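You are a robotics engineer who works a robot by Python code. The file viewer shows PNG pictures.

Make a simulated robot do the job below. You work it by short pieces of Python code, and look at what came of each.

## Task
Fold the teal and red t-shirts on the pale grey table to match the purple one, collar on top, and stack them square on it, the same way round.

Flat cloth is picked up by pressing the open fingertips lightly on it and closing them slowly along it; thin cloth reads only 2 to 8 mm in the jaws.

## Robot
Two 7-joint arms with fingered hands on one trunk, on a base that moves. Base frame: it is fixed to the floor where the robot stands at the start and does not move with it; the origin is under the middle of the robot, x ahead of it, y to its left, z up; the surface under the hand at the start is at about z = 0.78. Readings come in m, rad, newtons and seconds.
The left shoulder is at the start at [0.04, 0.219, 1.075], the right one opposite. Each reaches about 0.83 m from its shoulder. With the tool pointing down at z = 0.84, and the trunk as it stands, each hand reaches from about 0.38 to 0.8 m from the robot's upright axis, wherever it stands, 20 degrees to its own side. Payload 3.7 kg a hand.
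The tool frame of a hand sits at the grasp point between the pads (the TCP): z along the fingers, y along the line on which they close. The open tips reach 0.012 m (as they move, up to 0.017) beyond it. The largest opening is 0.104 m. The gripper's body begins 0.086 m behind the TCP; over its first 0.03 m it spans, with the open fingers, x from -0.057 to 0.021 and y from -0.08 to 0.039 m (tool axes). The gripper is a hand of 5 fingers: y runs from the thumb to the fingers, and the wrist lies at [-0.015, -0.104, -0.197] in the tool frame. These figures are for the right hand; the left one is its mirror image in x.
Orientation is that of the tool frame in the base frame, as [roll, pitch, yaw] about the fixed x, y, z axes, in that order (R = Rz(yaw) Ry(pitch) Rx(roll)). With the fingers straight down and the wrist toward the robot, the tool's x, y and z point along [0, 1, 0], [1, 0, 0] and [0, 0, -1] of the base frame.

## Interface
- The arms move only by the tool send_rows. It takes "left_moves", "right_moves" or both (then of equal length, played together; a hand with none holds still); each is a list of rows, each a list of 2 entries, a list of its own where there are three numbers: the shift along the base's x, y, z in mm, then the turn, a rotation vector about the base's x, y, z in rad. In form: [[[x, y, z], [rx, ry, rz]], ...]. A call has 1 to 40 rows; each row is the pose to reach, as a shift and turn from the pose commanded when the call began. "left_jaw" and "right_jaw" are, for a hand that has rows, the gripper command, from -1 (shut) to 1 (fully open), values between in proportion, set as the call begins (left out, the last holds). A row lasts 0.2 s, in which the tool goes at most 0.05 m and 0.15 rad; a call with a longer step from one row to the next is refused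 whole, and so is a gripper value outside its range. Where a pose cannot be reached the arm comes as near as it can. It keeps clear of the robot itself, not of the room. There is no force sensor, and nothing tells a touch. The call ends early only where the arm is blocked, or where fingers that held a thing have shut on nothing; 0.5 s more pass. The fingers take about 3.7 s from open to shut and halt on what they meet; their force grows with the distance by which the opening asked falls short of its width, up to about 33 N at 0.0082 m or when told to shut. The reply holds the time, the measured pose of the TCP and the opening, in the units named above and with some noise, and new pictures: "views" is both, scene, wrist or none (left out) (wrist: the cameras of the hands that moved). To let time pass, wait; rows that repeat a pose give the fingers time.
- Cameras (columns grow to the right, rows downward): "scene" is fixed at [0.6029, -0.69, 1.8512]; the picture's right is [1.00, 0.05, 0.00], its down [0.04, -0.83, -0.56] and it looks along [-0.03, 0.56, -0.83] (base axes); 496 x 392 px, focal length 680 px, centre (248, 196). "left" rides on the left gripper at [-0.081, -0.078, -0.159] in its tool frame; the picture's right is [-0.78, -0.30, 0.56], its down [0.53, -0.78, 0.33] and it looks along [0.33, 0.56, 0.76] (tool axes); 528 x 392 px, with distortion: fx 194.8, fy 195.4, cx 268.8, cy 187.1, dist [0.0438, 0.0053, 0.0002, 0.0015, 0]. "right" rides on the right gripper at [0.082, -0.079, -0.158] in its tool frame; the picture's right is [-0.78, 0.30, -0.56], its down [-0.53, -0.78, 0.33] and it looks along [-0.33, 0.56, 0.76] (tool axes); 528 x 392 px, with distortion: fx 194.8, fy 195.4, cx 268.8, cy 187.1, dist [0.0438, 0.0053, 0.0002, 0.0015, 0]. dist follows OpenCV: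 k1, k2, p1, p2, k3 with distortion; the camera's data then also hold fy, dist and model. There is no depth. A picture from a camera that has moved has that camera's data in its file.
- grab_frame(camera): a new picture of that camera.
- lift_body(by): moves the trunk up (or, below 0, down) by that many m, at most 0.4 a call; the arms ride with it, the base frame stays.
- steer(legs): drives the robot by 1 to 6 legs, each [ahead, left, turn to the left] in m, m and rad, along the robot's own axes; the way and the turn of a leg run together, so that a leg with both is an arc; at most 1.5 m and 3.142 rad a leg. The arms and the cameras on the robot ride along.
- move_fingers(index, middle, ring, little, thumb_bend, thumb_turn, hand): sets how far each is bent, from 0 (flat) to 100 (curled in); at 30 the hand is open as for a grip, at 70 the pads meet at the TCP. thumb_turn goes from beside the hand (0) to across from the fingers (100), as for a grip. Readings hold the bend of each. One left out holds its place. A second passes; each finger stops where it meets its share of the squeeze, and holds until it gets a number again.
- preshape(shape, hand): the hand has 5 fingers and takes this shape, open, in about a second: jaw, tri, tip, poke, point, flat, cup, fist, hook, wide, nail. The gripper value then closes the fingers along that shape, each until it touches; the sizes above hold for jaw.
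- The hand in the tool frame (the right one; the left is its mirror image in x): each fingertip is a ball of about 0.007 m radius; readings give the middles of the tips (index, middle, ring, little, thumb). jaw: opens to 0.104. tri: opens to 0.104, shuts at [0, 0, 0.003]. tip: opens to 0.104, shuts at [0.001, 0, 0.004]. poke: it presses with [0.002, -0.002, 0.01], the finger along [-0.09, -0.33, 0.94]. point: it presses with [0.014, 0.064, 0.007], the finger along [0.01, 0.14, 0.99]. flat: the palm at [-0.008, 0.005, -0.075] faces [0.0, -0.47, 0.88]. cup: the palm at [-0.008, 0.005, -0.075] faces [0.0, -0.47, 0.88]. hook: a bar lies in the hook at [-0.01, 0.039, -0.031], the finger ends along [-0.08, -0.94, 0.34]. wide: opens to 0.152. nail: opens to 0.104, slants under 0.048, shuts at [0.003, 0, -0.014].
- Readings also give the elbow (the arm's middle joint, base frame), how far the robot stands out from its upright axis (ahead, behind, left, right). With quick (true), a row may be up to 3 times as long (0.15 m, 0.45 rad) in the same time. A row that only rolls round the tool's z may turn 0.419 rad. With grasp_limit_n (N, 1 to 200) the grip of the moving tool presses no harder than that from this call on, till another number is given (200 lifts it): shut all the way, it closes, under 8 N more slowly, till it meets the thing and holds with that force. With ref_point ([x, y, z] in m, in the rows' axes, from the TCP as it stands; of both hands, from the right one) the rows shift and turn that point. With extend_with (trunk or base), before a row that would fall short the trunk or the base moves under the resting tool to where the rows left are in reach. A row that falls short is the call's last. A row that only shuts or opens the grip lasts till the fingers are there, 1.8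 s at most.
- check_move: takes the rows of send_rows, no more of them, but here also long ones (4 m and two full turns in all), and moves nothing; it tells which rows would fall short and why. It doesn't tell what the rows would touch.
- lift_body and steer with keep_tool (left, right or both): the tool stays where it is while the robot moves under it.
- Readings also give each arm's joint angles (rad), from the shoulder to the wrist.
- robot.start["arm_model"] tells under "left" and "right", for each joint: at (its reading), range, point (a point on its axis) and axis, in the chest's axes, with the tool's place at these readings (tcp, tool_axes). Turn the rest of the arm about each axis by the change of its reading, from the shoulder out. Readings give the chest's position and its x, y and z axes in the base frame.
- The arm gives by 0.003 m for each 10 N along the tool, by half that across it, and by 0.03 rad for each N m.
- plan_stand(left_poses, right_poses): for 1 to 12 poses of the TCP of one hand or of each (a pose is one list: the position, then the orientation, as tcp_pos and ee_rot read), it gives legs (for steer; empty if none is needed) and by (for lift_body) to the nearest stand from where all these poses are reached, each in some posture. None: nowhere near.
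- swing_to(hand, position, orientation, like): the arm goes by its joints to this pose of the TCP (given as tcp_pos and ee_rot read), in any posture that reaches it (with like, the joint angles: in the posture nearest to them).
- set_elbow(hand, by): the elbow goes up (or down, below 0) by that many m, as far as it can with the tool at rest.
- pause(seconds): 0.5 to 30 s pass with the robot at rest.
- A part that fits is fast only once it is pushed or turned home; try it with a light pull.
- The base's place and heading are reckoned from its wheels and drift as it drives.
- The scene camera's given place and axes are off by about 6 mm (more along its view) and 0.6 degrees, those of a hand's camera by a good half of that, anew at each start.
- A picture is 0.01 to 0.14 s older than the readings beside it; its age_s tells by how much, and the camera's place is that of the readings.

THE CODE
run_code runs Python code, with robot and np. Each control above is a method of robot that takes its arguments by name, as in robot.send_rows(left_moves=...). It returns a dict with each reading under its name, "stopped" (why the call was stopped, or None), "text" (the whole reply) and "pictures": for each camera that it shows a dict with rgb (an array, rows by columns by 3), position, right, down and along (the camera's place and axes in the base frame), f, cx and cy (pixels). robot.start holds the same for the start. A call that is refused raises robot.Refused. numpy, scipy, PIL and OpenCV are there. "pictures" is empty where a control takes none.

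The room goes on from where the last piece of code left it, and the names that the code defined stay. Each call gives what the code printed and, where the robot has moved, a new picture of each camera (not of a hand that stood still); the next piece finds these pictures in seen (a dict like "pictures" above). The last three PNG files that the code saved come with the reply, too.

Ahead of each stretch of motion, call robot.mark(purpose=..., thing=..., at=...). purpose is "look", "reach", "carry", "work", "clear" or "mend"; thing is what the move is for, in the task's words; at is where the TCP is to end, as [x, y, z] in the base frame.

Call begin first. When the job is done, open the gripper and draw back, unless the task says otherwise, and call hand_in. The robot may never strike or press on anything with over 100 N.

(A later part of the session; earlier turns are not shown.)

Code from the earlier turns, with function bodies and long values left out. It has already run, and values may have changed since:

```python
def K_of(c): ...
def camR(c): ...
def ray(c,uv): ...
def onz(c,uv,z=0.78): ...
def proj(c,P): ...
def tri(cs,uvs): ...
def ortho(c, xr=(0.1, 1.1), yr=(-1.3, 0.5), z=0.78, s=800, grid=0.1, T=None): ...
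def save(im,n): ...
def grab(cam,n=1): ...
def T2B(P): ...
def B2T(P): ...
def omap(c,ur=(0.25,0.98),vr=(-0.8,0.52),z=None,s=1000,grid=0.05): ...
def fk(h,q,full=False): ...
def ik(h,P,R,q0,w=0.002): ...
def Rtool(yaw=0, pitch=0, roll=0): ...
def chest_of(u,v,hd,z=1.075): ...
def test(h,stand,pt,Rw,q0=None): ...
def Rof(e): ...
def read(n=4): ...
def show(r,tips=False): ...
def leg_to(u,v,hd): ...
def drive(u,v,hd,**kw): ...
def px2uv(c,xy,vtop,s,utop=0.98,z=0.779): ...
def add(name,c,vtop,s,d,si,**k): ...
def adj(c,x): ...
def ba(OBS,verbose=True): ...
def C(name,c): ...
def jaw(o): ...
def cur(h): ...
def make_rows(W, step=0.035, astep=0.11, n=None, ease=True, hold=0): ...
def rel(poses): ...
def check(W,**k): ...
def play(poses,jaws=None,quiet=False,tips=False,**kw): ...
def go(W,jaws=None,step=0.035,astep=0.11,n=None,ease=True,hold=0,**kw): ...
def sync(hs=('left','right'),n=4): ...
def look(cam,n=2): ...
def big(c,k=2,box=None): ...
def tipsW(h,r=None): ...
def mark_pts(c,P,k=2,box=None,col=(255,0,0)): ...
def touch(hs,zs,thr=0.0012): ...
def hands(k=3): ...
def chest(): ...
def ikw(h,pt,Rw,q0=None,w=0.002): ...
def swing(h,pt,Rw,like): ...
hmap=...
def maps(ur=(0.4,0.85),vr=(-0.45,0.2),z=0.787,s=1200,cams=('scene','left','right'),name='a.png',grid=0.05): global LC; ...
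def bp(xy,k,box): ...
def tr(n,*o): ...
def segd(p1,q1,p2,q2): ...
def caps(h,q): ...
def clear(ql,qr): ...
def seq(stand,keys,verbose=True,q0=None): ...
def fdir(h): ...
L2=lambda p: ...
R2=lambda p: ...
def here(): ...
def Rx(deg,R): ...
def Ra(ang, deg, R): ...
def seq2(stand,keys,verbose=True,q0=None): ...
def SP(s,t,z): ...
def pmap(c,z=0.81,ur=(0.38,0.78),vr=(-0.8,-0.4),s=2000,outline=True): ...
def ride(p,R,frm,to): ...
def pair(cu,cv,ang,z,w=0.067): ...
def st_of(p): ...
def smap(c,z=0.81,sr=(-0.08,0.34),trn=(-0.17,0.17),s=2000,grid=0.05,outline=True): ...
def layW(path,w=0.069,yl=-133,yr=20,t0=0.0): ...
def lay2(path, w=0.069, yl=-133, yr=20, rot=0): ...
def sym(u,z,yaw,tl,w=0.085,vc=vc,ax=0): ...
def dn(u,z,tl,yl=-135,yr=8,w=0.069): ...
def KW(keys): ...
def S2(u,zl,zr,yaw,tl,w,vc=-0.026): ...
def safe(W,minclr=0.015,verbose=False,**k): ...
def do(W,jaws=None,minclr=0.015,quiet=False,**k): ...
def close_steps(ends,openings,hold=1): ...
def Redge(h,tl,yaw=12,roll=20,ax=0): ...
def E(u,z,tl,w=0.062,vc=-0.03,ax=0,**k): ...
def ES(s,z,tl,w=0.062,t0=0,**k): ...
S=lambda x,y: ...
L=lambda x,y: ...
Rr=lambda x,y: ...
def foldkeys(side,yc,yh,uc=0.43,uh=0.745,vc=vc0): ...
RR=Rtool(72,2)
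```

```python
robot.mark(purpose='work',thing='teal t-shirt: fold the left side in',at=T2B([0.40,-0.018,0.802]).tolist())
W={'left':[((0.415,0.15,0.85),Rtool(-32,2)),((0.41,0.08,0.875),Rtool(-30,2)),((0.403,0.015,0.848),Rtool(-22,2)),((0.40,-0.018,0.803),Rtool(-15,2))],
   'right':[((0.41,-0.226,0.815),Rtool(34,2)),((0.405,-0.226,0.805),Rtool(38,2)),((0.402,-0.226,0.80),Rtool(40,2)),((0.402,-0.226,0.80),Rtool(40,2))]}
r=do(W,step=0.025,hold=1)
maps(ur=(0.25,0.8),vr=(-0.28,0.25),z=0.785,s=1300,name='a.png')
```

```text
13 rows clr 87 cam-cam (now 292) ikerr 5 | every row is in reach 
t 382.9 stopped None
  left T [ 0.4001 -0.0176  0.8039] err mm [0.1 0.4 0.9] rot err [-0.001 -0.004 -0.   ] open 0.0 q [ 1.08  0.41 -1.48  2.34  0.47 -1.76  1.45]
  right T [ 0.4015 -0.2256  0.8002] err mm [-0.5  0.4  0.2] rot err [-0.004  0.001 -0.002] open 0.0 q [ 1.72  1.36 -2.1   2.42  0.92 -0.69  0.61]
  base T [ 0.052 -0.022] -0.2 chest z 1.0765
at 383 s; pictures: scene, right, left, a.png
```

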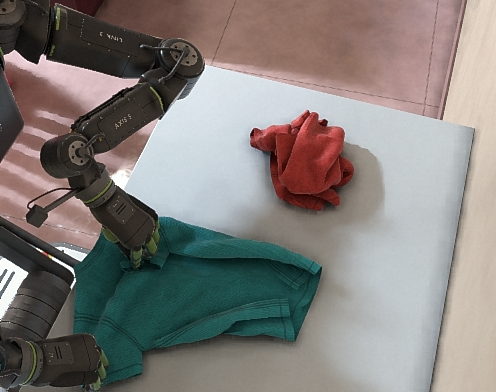

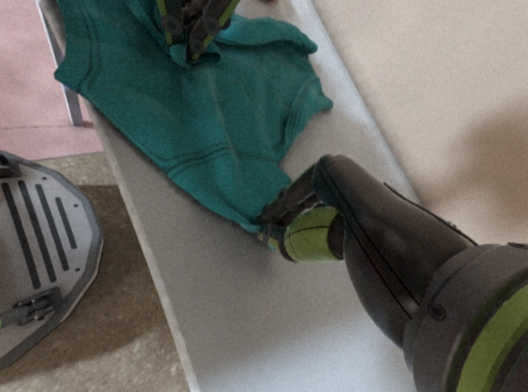

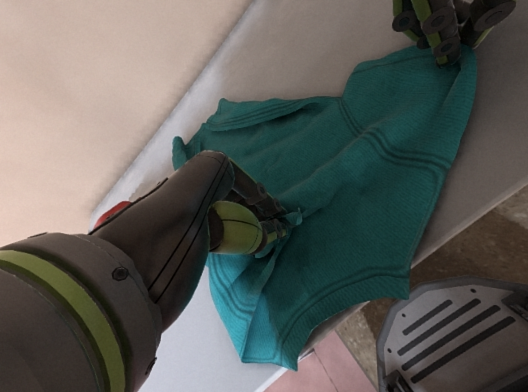

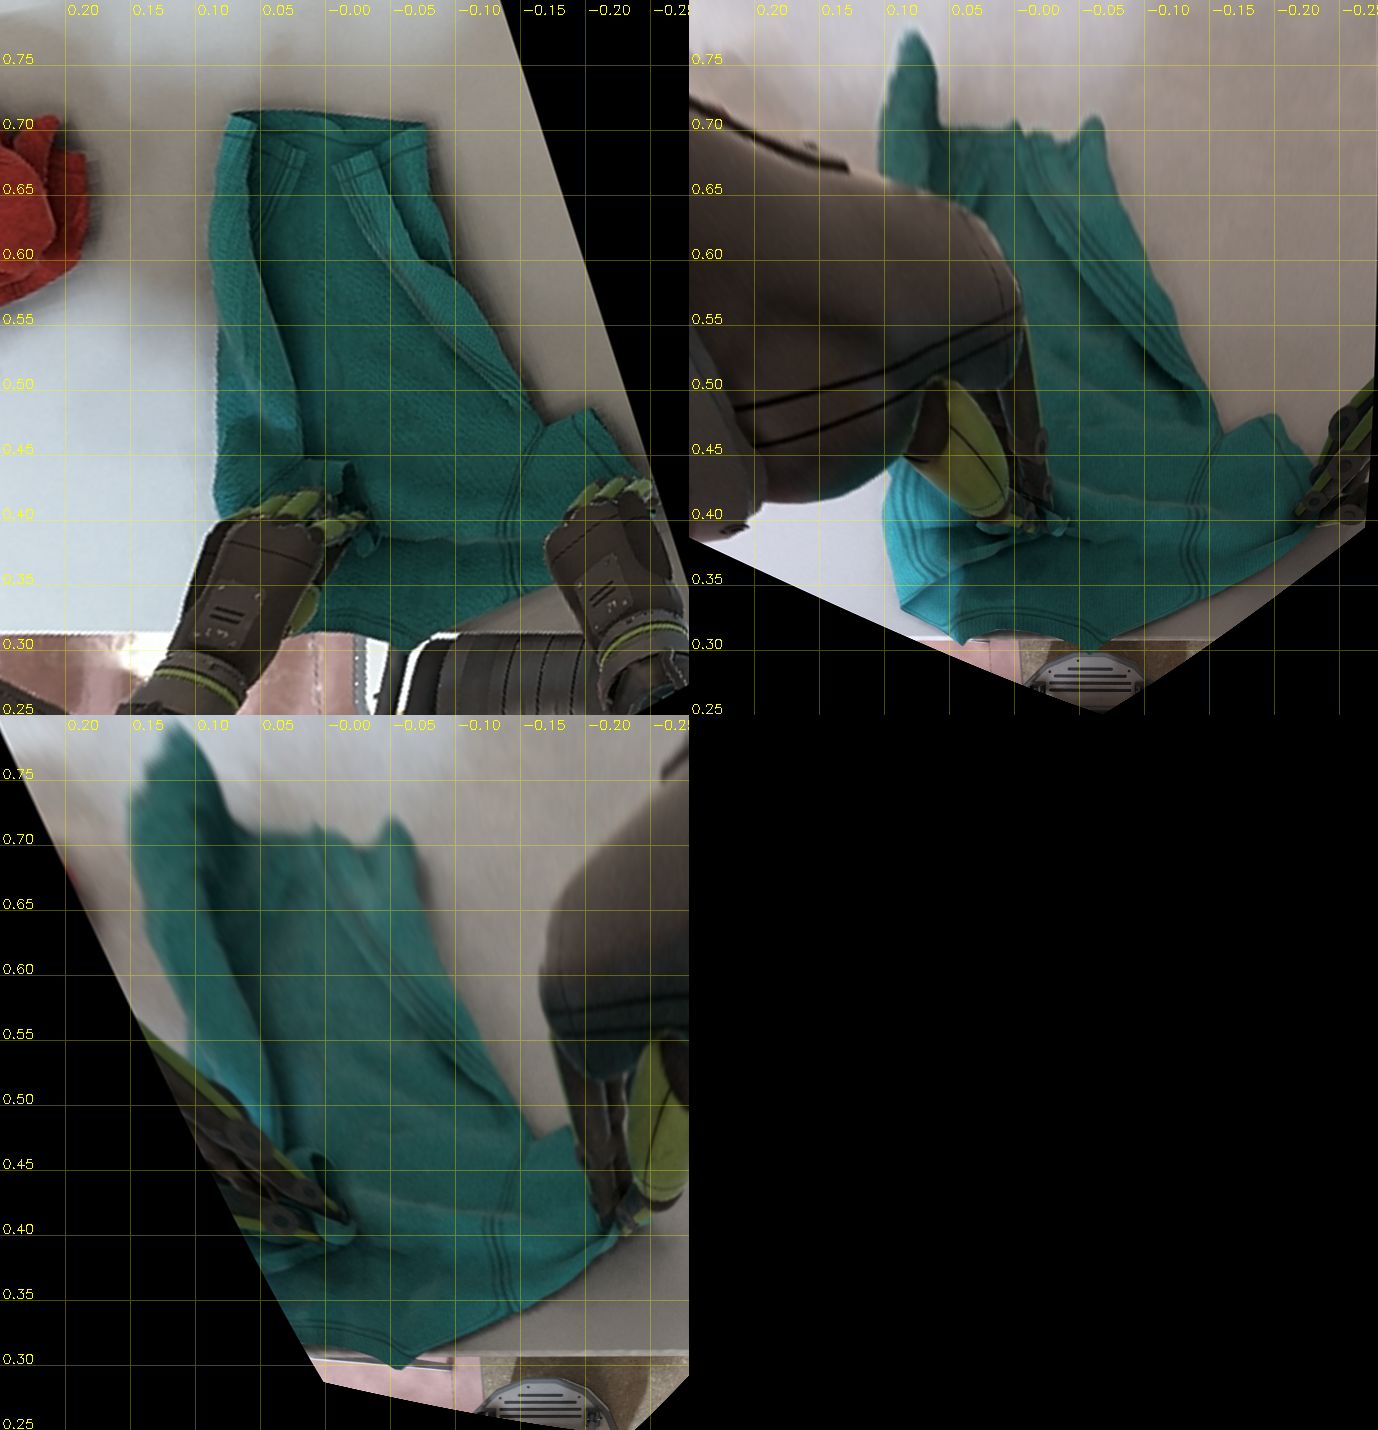

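```python
r=do({'left':[((0.40,-0.031,0.797),Rtool(-15,2))]},n=2,quiet=True)
r=close_steps({'left':((0.40,-0.031,0.797),Rtool(-15,2))},[0.034])
robot.mark(purpose='mend',thing='teal t-shirt: left hem corner',at=T2B([0.675,0.035,0.793]).tolist())
r=do({'left':[((0.405,-0.028,0.835),Rtool(-17,2)),((0.50,0.0,0.88),Rtool(-25,2)),((0.62,0.03,0.875),Rtool(-30,2)),((0.67,0.035,0.85),Rtool(-30,2))]},step=0.04,hold=1)
maps(ur=(0.25,0.8),vr=(-0.28,0.25),z=0.785,s=1300,name='a.png')
```

```text
2 rows clr 74 cam-cam (now 86) ikerr 0 | every row is in reach 
0 385.3 {'left': (0.035, np.float64(0.5))} None
12 rows clr 77 cam-cam (now 73) ikerr 0 | every row is in reach 
t 388.5 stopped None
  left T [0.6699 0.0357 0.8506] err mm [-0.1  0.7  0.6] rot err [-0.002 -0.003  0.005] open 0.035 q [ 1.27  0.44 -1.2   1.4   1.   -1.12  0.4 ]
  right T [ 0.4013 -0.2255  0.8   ] err mm [-0.7  0.5  0. ] rot err [-0.002  0.003 -0.002] open 0.0 q [ 1.72  1.36 -2.1   2.42  0.92 -0.69  0.61]
  base T [ 0.052 -0.022] -0.2 chest z 1.0766
at 389 s; pictures: scene, left, a.png
```

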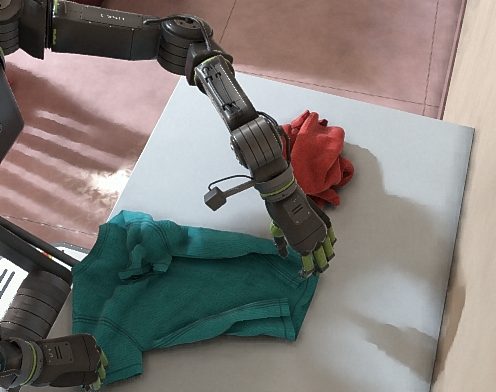

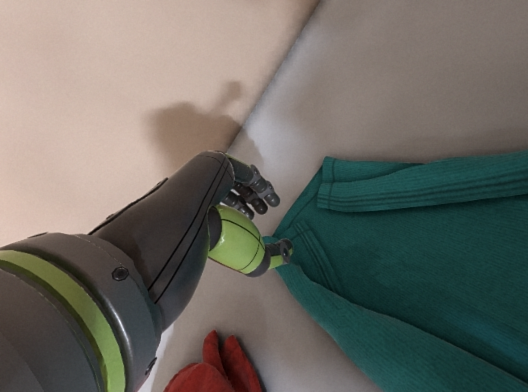

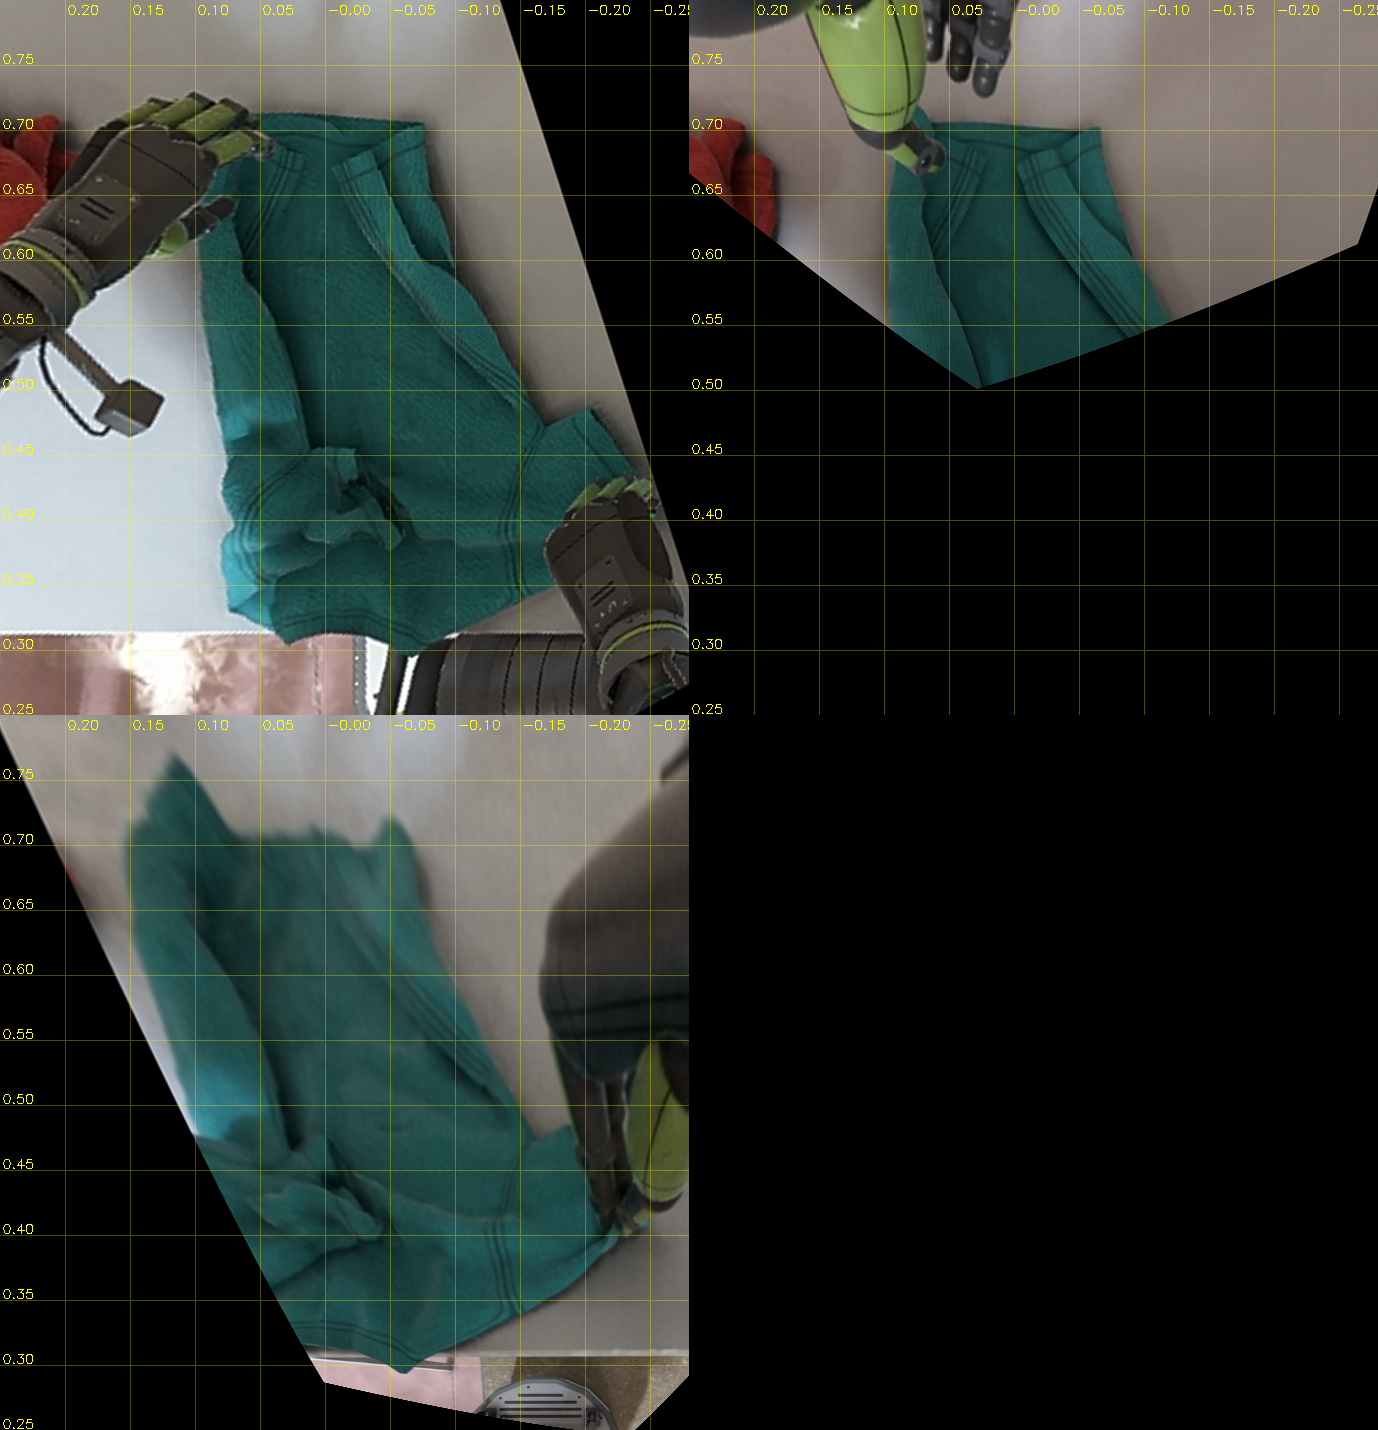

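```python
save(big(LC['left'],5,(230,140,528,392)),'l.png')
save(big(LC['scene'],5,(60,190,350,392)),'s.png')
```

```text
at 389 s; pictures: l.png, s.png
```

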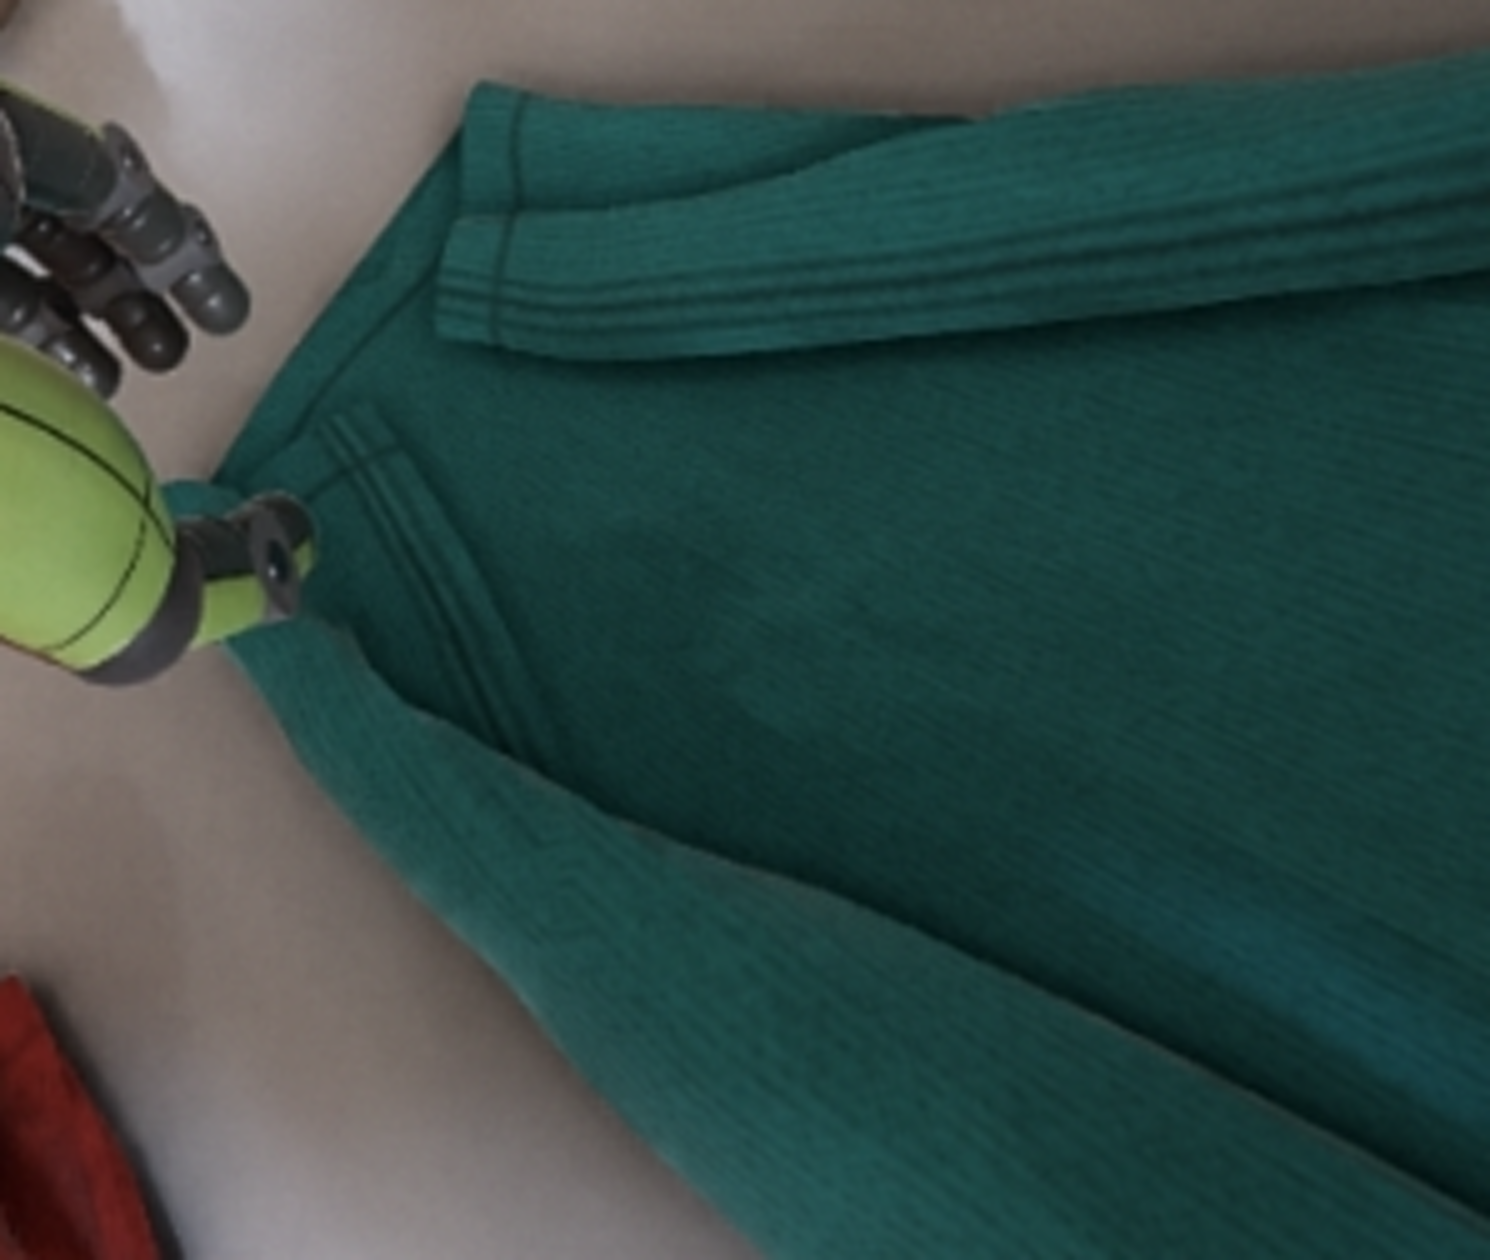

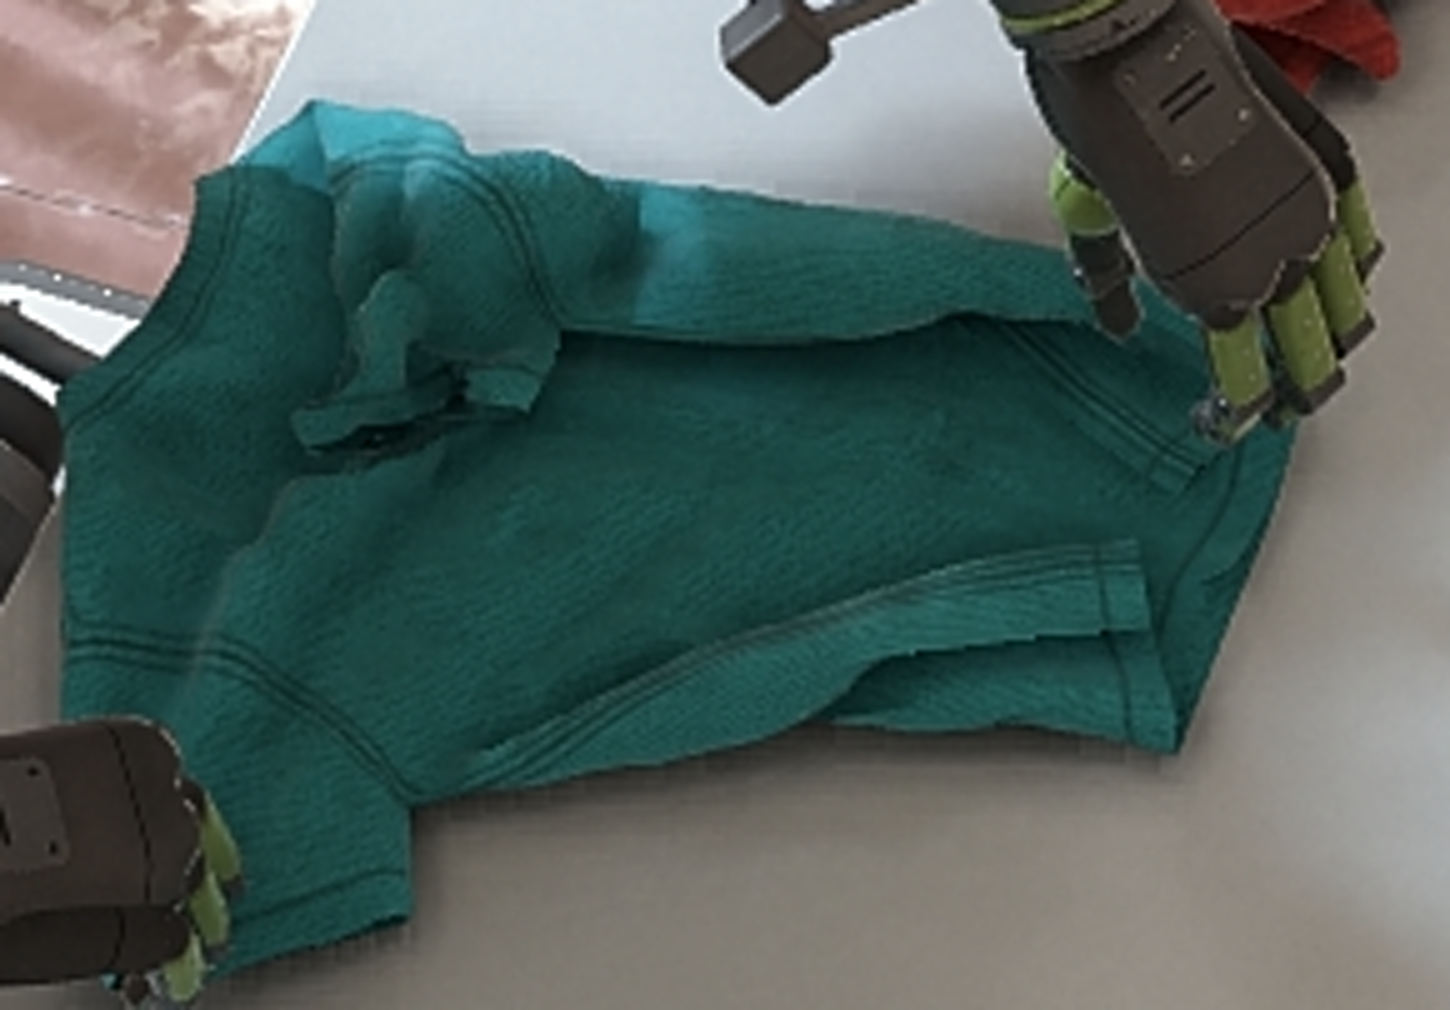

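```python
RL=Rtool(-75,0)
r=do({'left':[((0.667,0.034,0.82),Rtool(-68,0)),((0.666,0.033,0.802),RL),((0.666,0.033,0.7905),RL)]},jaws={'left':0.03},step=0.02,astep=0.13,hold=1)
hmap(0.785)
```

```text
10 rows clr 242 cam-fing (now 237) ikerr 0 | every row is in reach 
t 390.6 stopped None
  left T [0.6652 0.0332 0.7914] err mm [-0.8  0.2  0.9] rot err [-0.001  0.004 -0.003] open 0.0281 q [ 1.22  0.28 -1.09  0.9   1.55 -1.2  -0.87]
  right T [ 0.4013 -0.2255  0.8001] err mm [-0.7  0.5  0.1] rot err [-0.004  0.001 -0.002] open 0.0 q [ 1.72  1.36 -2.1   2.42  0.92 -0.69  0.61]
  base T [ 0.052 -0.022] -0.2 chest z 1.0766
at 392 s; pictures: scene, left, hmap.png
```

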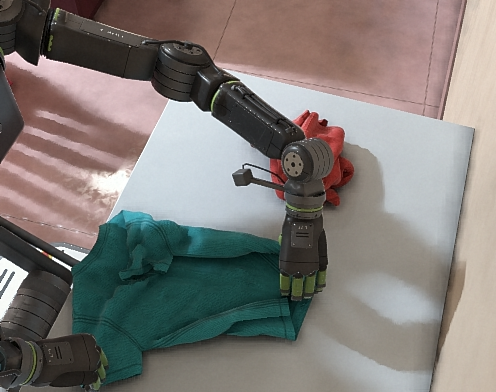

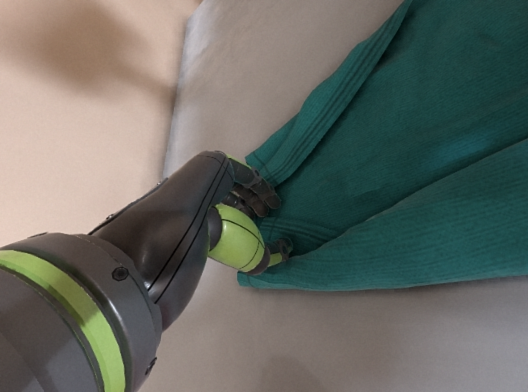

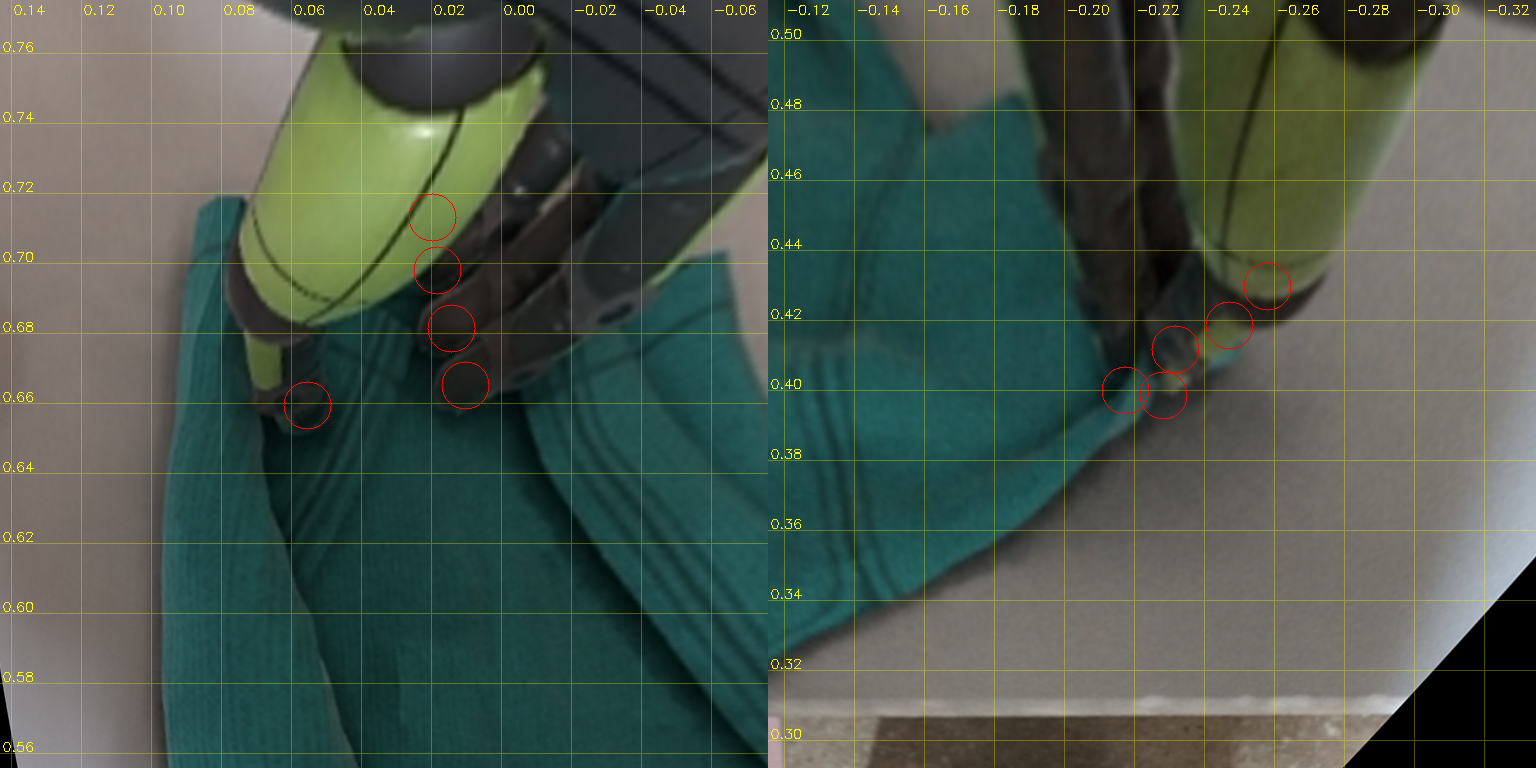

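```python
r=close_steps({'left':((0.664,0.039,0.7898),RL)},[0.016,0.0])
r=do({'left':[((0.668,0.035,0.815),RL)]},n=3,hold=1)
hands()
```

```text
0 393.6 {'left': (0.0158, np.float64(0.1))} None
1 394.7 {'left': (0.0033, np.float64(0.5))} None
4 rows clr 291 fing-fing (now 291) ikerr 0 | every row is in reach 
t 395.7 stopped None
  left T [0.6671 0.0352 0.8153] err mm [-0.9  0.2  0.3] rot err [-0.     0.004 -0.002] open 0.0 q [ 1.27  0.3  -1.11  0.92  1.58 -1.22 -0.84]
  right T [ 0.4014 -0.2256  0.8   ] err mm [-0.6  0.4  0. ] rot err [-0.002  0.003 -0.002] open 0.0 q [ 1.72  1.36 -2.1   2.42  0.91 -0.69  0.61]
  base T [ 0.052 -0.022] -0.2 chest z 1.0769
at 397 s; pictures: scene, left, hands.png
```

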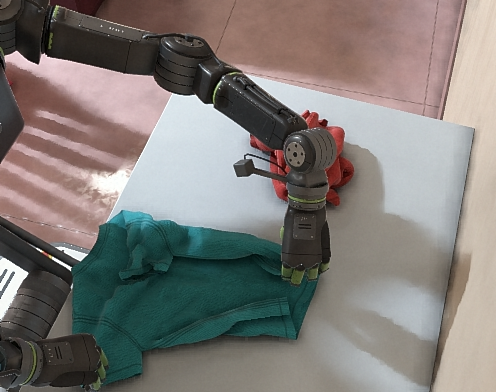

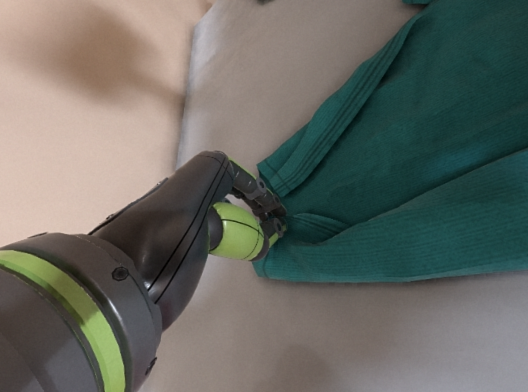

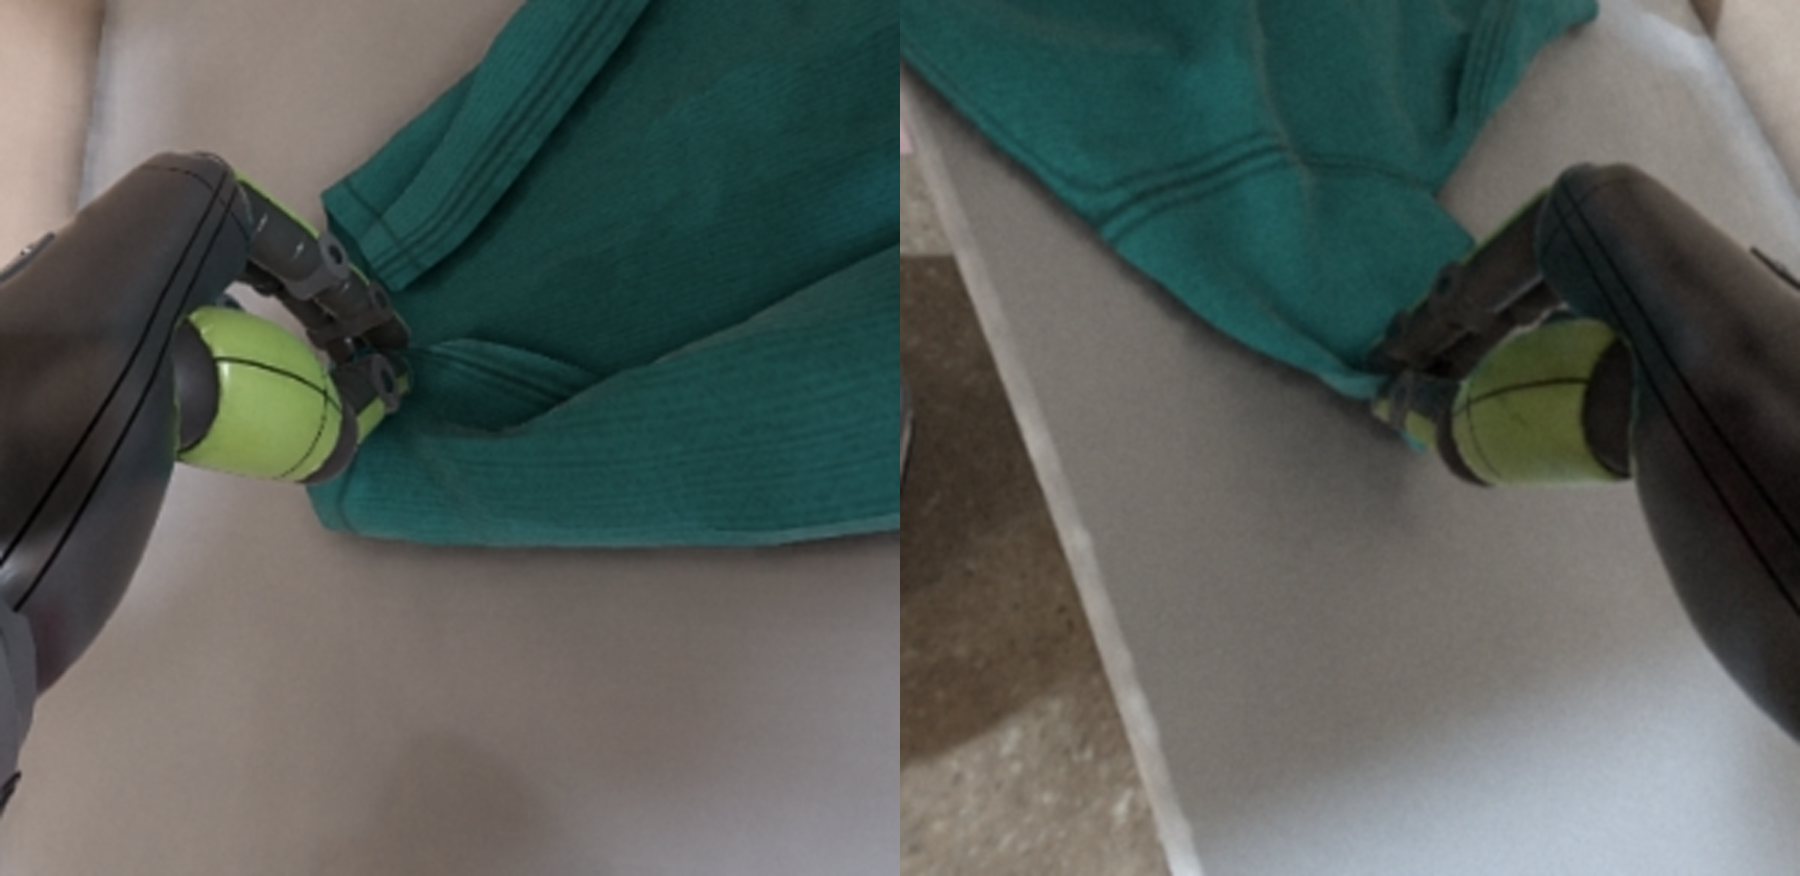

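```python
r=do({'left':[((0.688,0.03,0.828),Rtool(-62,0)),((0.705,0.02,0.812),Rtool(-50,0))]},step=0.015,hold=1)
maps(ur=(0.25,0.8),vr=(-0.28,0.25),z=0.785,s=1300,name='a.png')
```

```text
6 rows clr 259 cam-fing (now 291) ikerr 0 | every row is in reach 
t 401.7 stopped None
  left T [0.7046 0.0204 0.8124] err mm [-0.4  0.4  0.4] rot err [ 0.003 -0.004 -0.005] open 0.0 q [ 1.28  0.26 -1.17  0.94  1.34 -1.03 -0.32]
  right T [ 0.4013 -0.2255  0.8001] err mm [-0.7  0.5  0.1] rot err [-0.004  0.001 -0.002] open 0.0 q [ 1.72  1.36 -2.1   2.42  0.91 -0.69  0.61]
  base T [ 0.052 -0.022] -0.2 chest z 1.0769
at 402 s; pictures: scene, left, a.png
```

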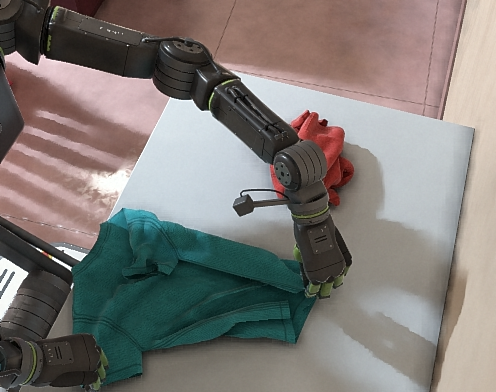

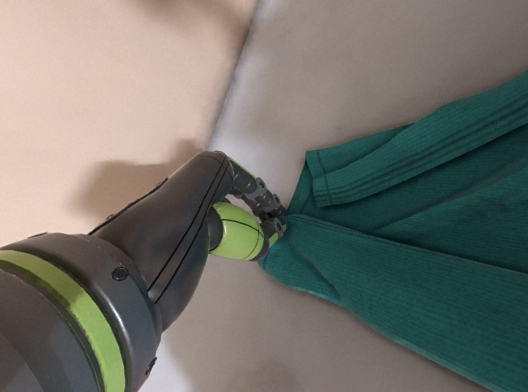

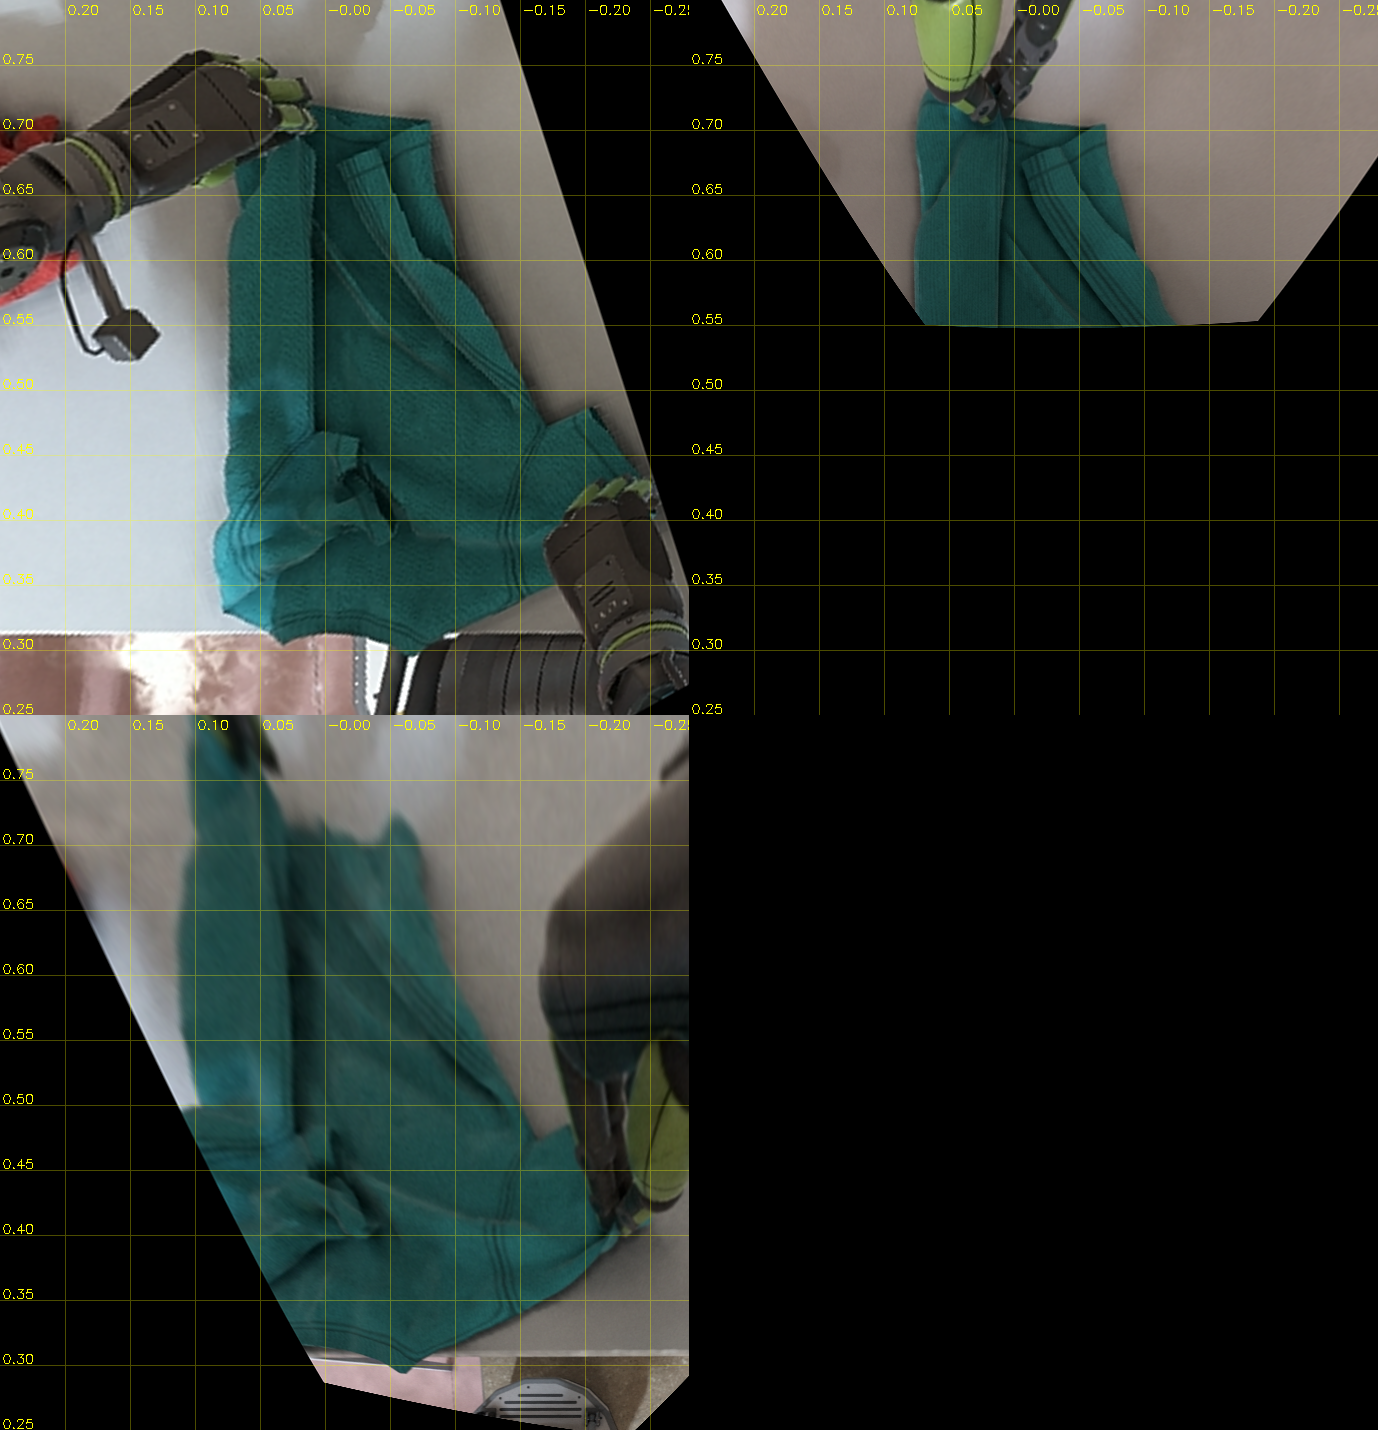

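```python
r=do({'left':[((0.703,0.017,0.7955),Rtool(-50,0))]},n=2,quiet=True)
r=close_steps({'left':((0.703,0.017,0.7955),Rtool(-50,0))},[0.034])
ks=[[((0.665,-0.027,0.7925),Rtool(-60,0)),((0.402,-0.226,0.80),Rtool(40,2))],
    [((0.695,-0.125,0.835),Rtool(-75,0)),((0.40,-0.22,0.83),Rtool(45,2))],
    [((0.695,-0.10,0.85),Rtool(-75,0)),((0.395,-0.11,0.91),Rtool(55,2))],
    [((0.695,-0.07,0.835),Rtool(-75,0)),((0.39,-0.02,0.87),Rtool(60,2))],
    [((0.695,-0.04,0.797),Rtool(-75,0)),((0.39,0.03,0.805),Rtool(60,2))]]
for st in [here(),(0.04,-0.02,-15,1.077)]:
    print(seq2(st,ks,True)[:3])
```

```text
2 rows clr 250 cam-fing (now 258) ikerr 0 | every row is in reach 
0 403.6 {'left': (0.034, np.float64(0.1))} None
 l e=0 q=[ 1.2  0.2 -1.2  1.   1.4 -1.  -0.4] el=[0.39 0.25 0.98] r e=0 q=[ 1.7  1.3 -2.1  2.4  0.9 -0.7  0.6] el=[ 0.18 -0.55  1.08] clr=215 cam-fing
 l e=14 q=[ 1.5 -0.3 -1.   0.1  1.5 -1.1 -1. ] el=[0.39 0.09 1.05] r e=0 q=[ 1.8  1.4 -2.1  2.4  1.2 -0.7  0.4] el=[ 0.17 -0.55  1.09] clr=176 cam-fing
 l e=8 q=[ 1.5 -0.3 -1.   0.1  1.5 -1.2 -1. ] el=[0.39 0.1  1.06] r e=0 q=[ 2.   1.  -1.9  2.4  1.4 -0.8  0.6] el=[ 0.27 -0.49  1.15] clr=114 cam-fing
 l e=3 q=[ 1.5 -0.2 -1.   0.1  1.6 -1.2 -1.1] el=[0.4  0.11 1.05] r e=0 q=[ 1.8  0.6 -1.8  2.3  1.1 -0.8  0.9] el=[ 0.35 -0.41  1.13] clr=74 fore-palm
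 l e=0 q=[ 1.4 -0.2 -1.   0.1  1.6 -1.2 -1.2] el=[0.4  0.13 1.03] r e=0 q=[ 1.6  0.4 -1.9  2.2  0.8 -0.9  1. ] el=[ 0.39 -0.36  1.07] clr=79 fore-palm
(np.float64(0.0142), np.float64(0.074), np.float64(0.98))
 l e=0 q=[ 1.2  0.6 -1.1  1.3  1.3 -1.  -0.2] el=[0.42 0.28 0.98] r e=0 q=[ 1.7  0.9 -2.   2.2  1.1 -0.6  0.5] el=[ 0.16 -0.53  1.1 ] clr=215 cam-fing
 l e=0 q=[ 1.3  0.2 -1.1  0.7  1.5 -1.2 -0.7] el=[0.44 0.15 1.01] r e=0 q=[ 1.8  0.9 -2.   2.2  1.3 -0.6  0.3] el=[ 0.16 -0.53  1.11] clr=187 cam-fing
 l e=0 q=[ 1.3  0.3 -1.1  0.8  1.5 -1.2 -0.7] el=[0.45 0.17 1.02] r e=0 q=[ 1.9  0.6 -1.9  2.2  1.5 -0.7  0.4] el=[ 0.22 -0.47  1.16] clr=124 cam-fing
 l e=0 q=[ 1.3  0.4 -1.1  0.9  1.5 -1.2 -0.7] el=[0.44 0.2  1.  ] r e=0 q=[ 1.8  0.3 -1.8  2.1  1.3 -0.7  0.6] el=[ 0.29 -0.4   1.14] clr=121 fore-fing
 l e=0 q=[ 1.2  0.4 -1.1  0.9  1.5 -1.1 -0.8] el=[0.43 0.22 0.98] r e=0 q=[ 1.6  0.2 -1.9  2.   1.  -0.7  0.7] el=[ 0.32 -0.35  1.08] clr=117 fore-fing
(np.float64(0.0001), np.float64(0.117), np.float64(0.976))
at 404 s; pictures: scene, left
```

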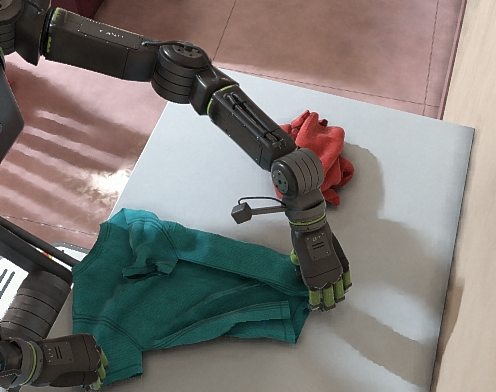

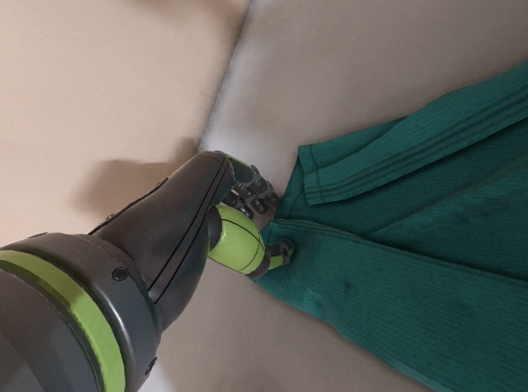

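```python
robot.mark(purpose='reach',thing='teal t-shirt: right hem corner',at=T2B([0.66,-0.021,0.791]).tolist())
RL=Rtool(-56,3)
r=do({'left':[((0.70,0.014,0.825),Rtool(-50,0)),((0.668,-0.015,0.83),RL),((0.66,-0.021,0.812),RL)]},step=0.02,hold=1,quiet=True)
hmap(0.788)
```

```text
7 rows clr 219 cam-fing (now 249) ikerr 0 | every row is in reach
at 405 s; pictures: scene, left, hmap.png
```

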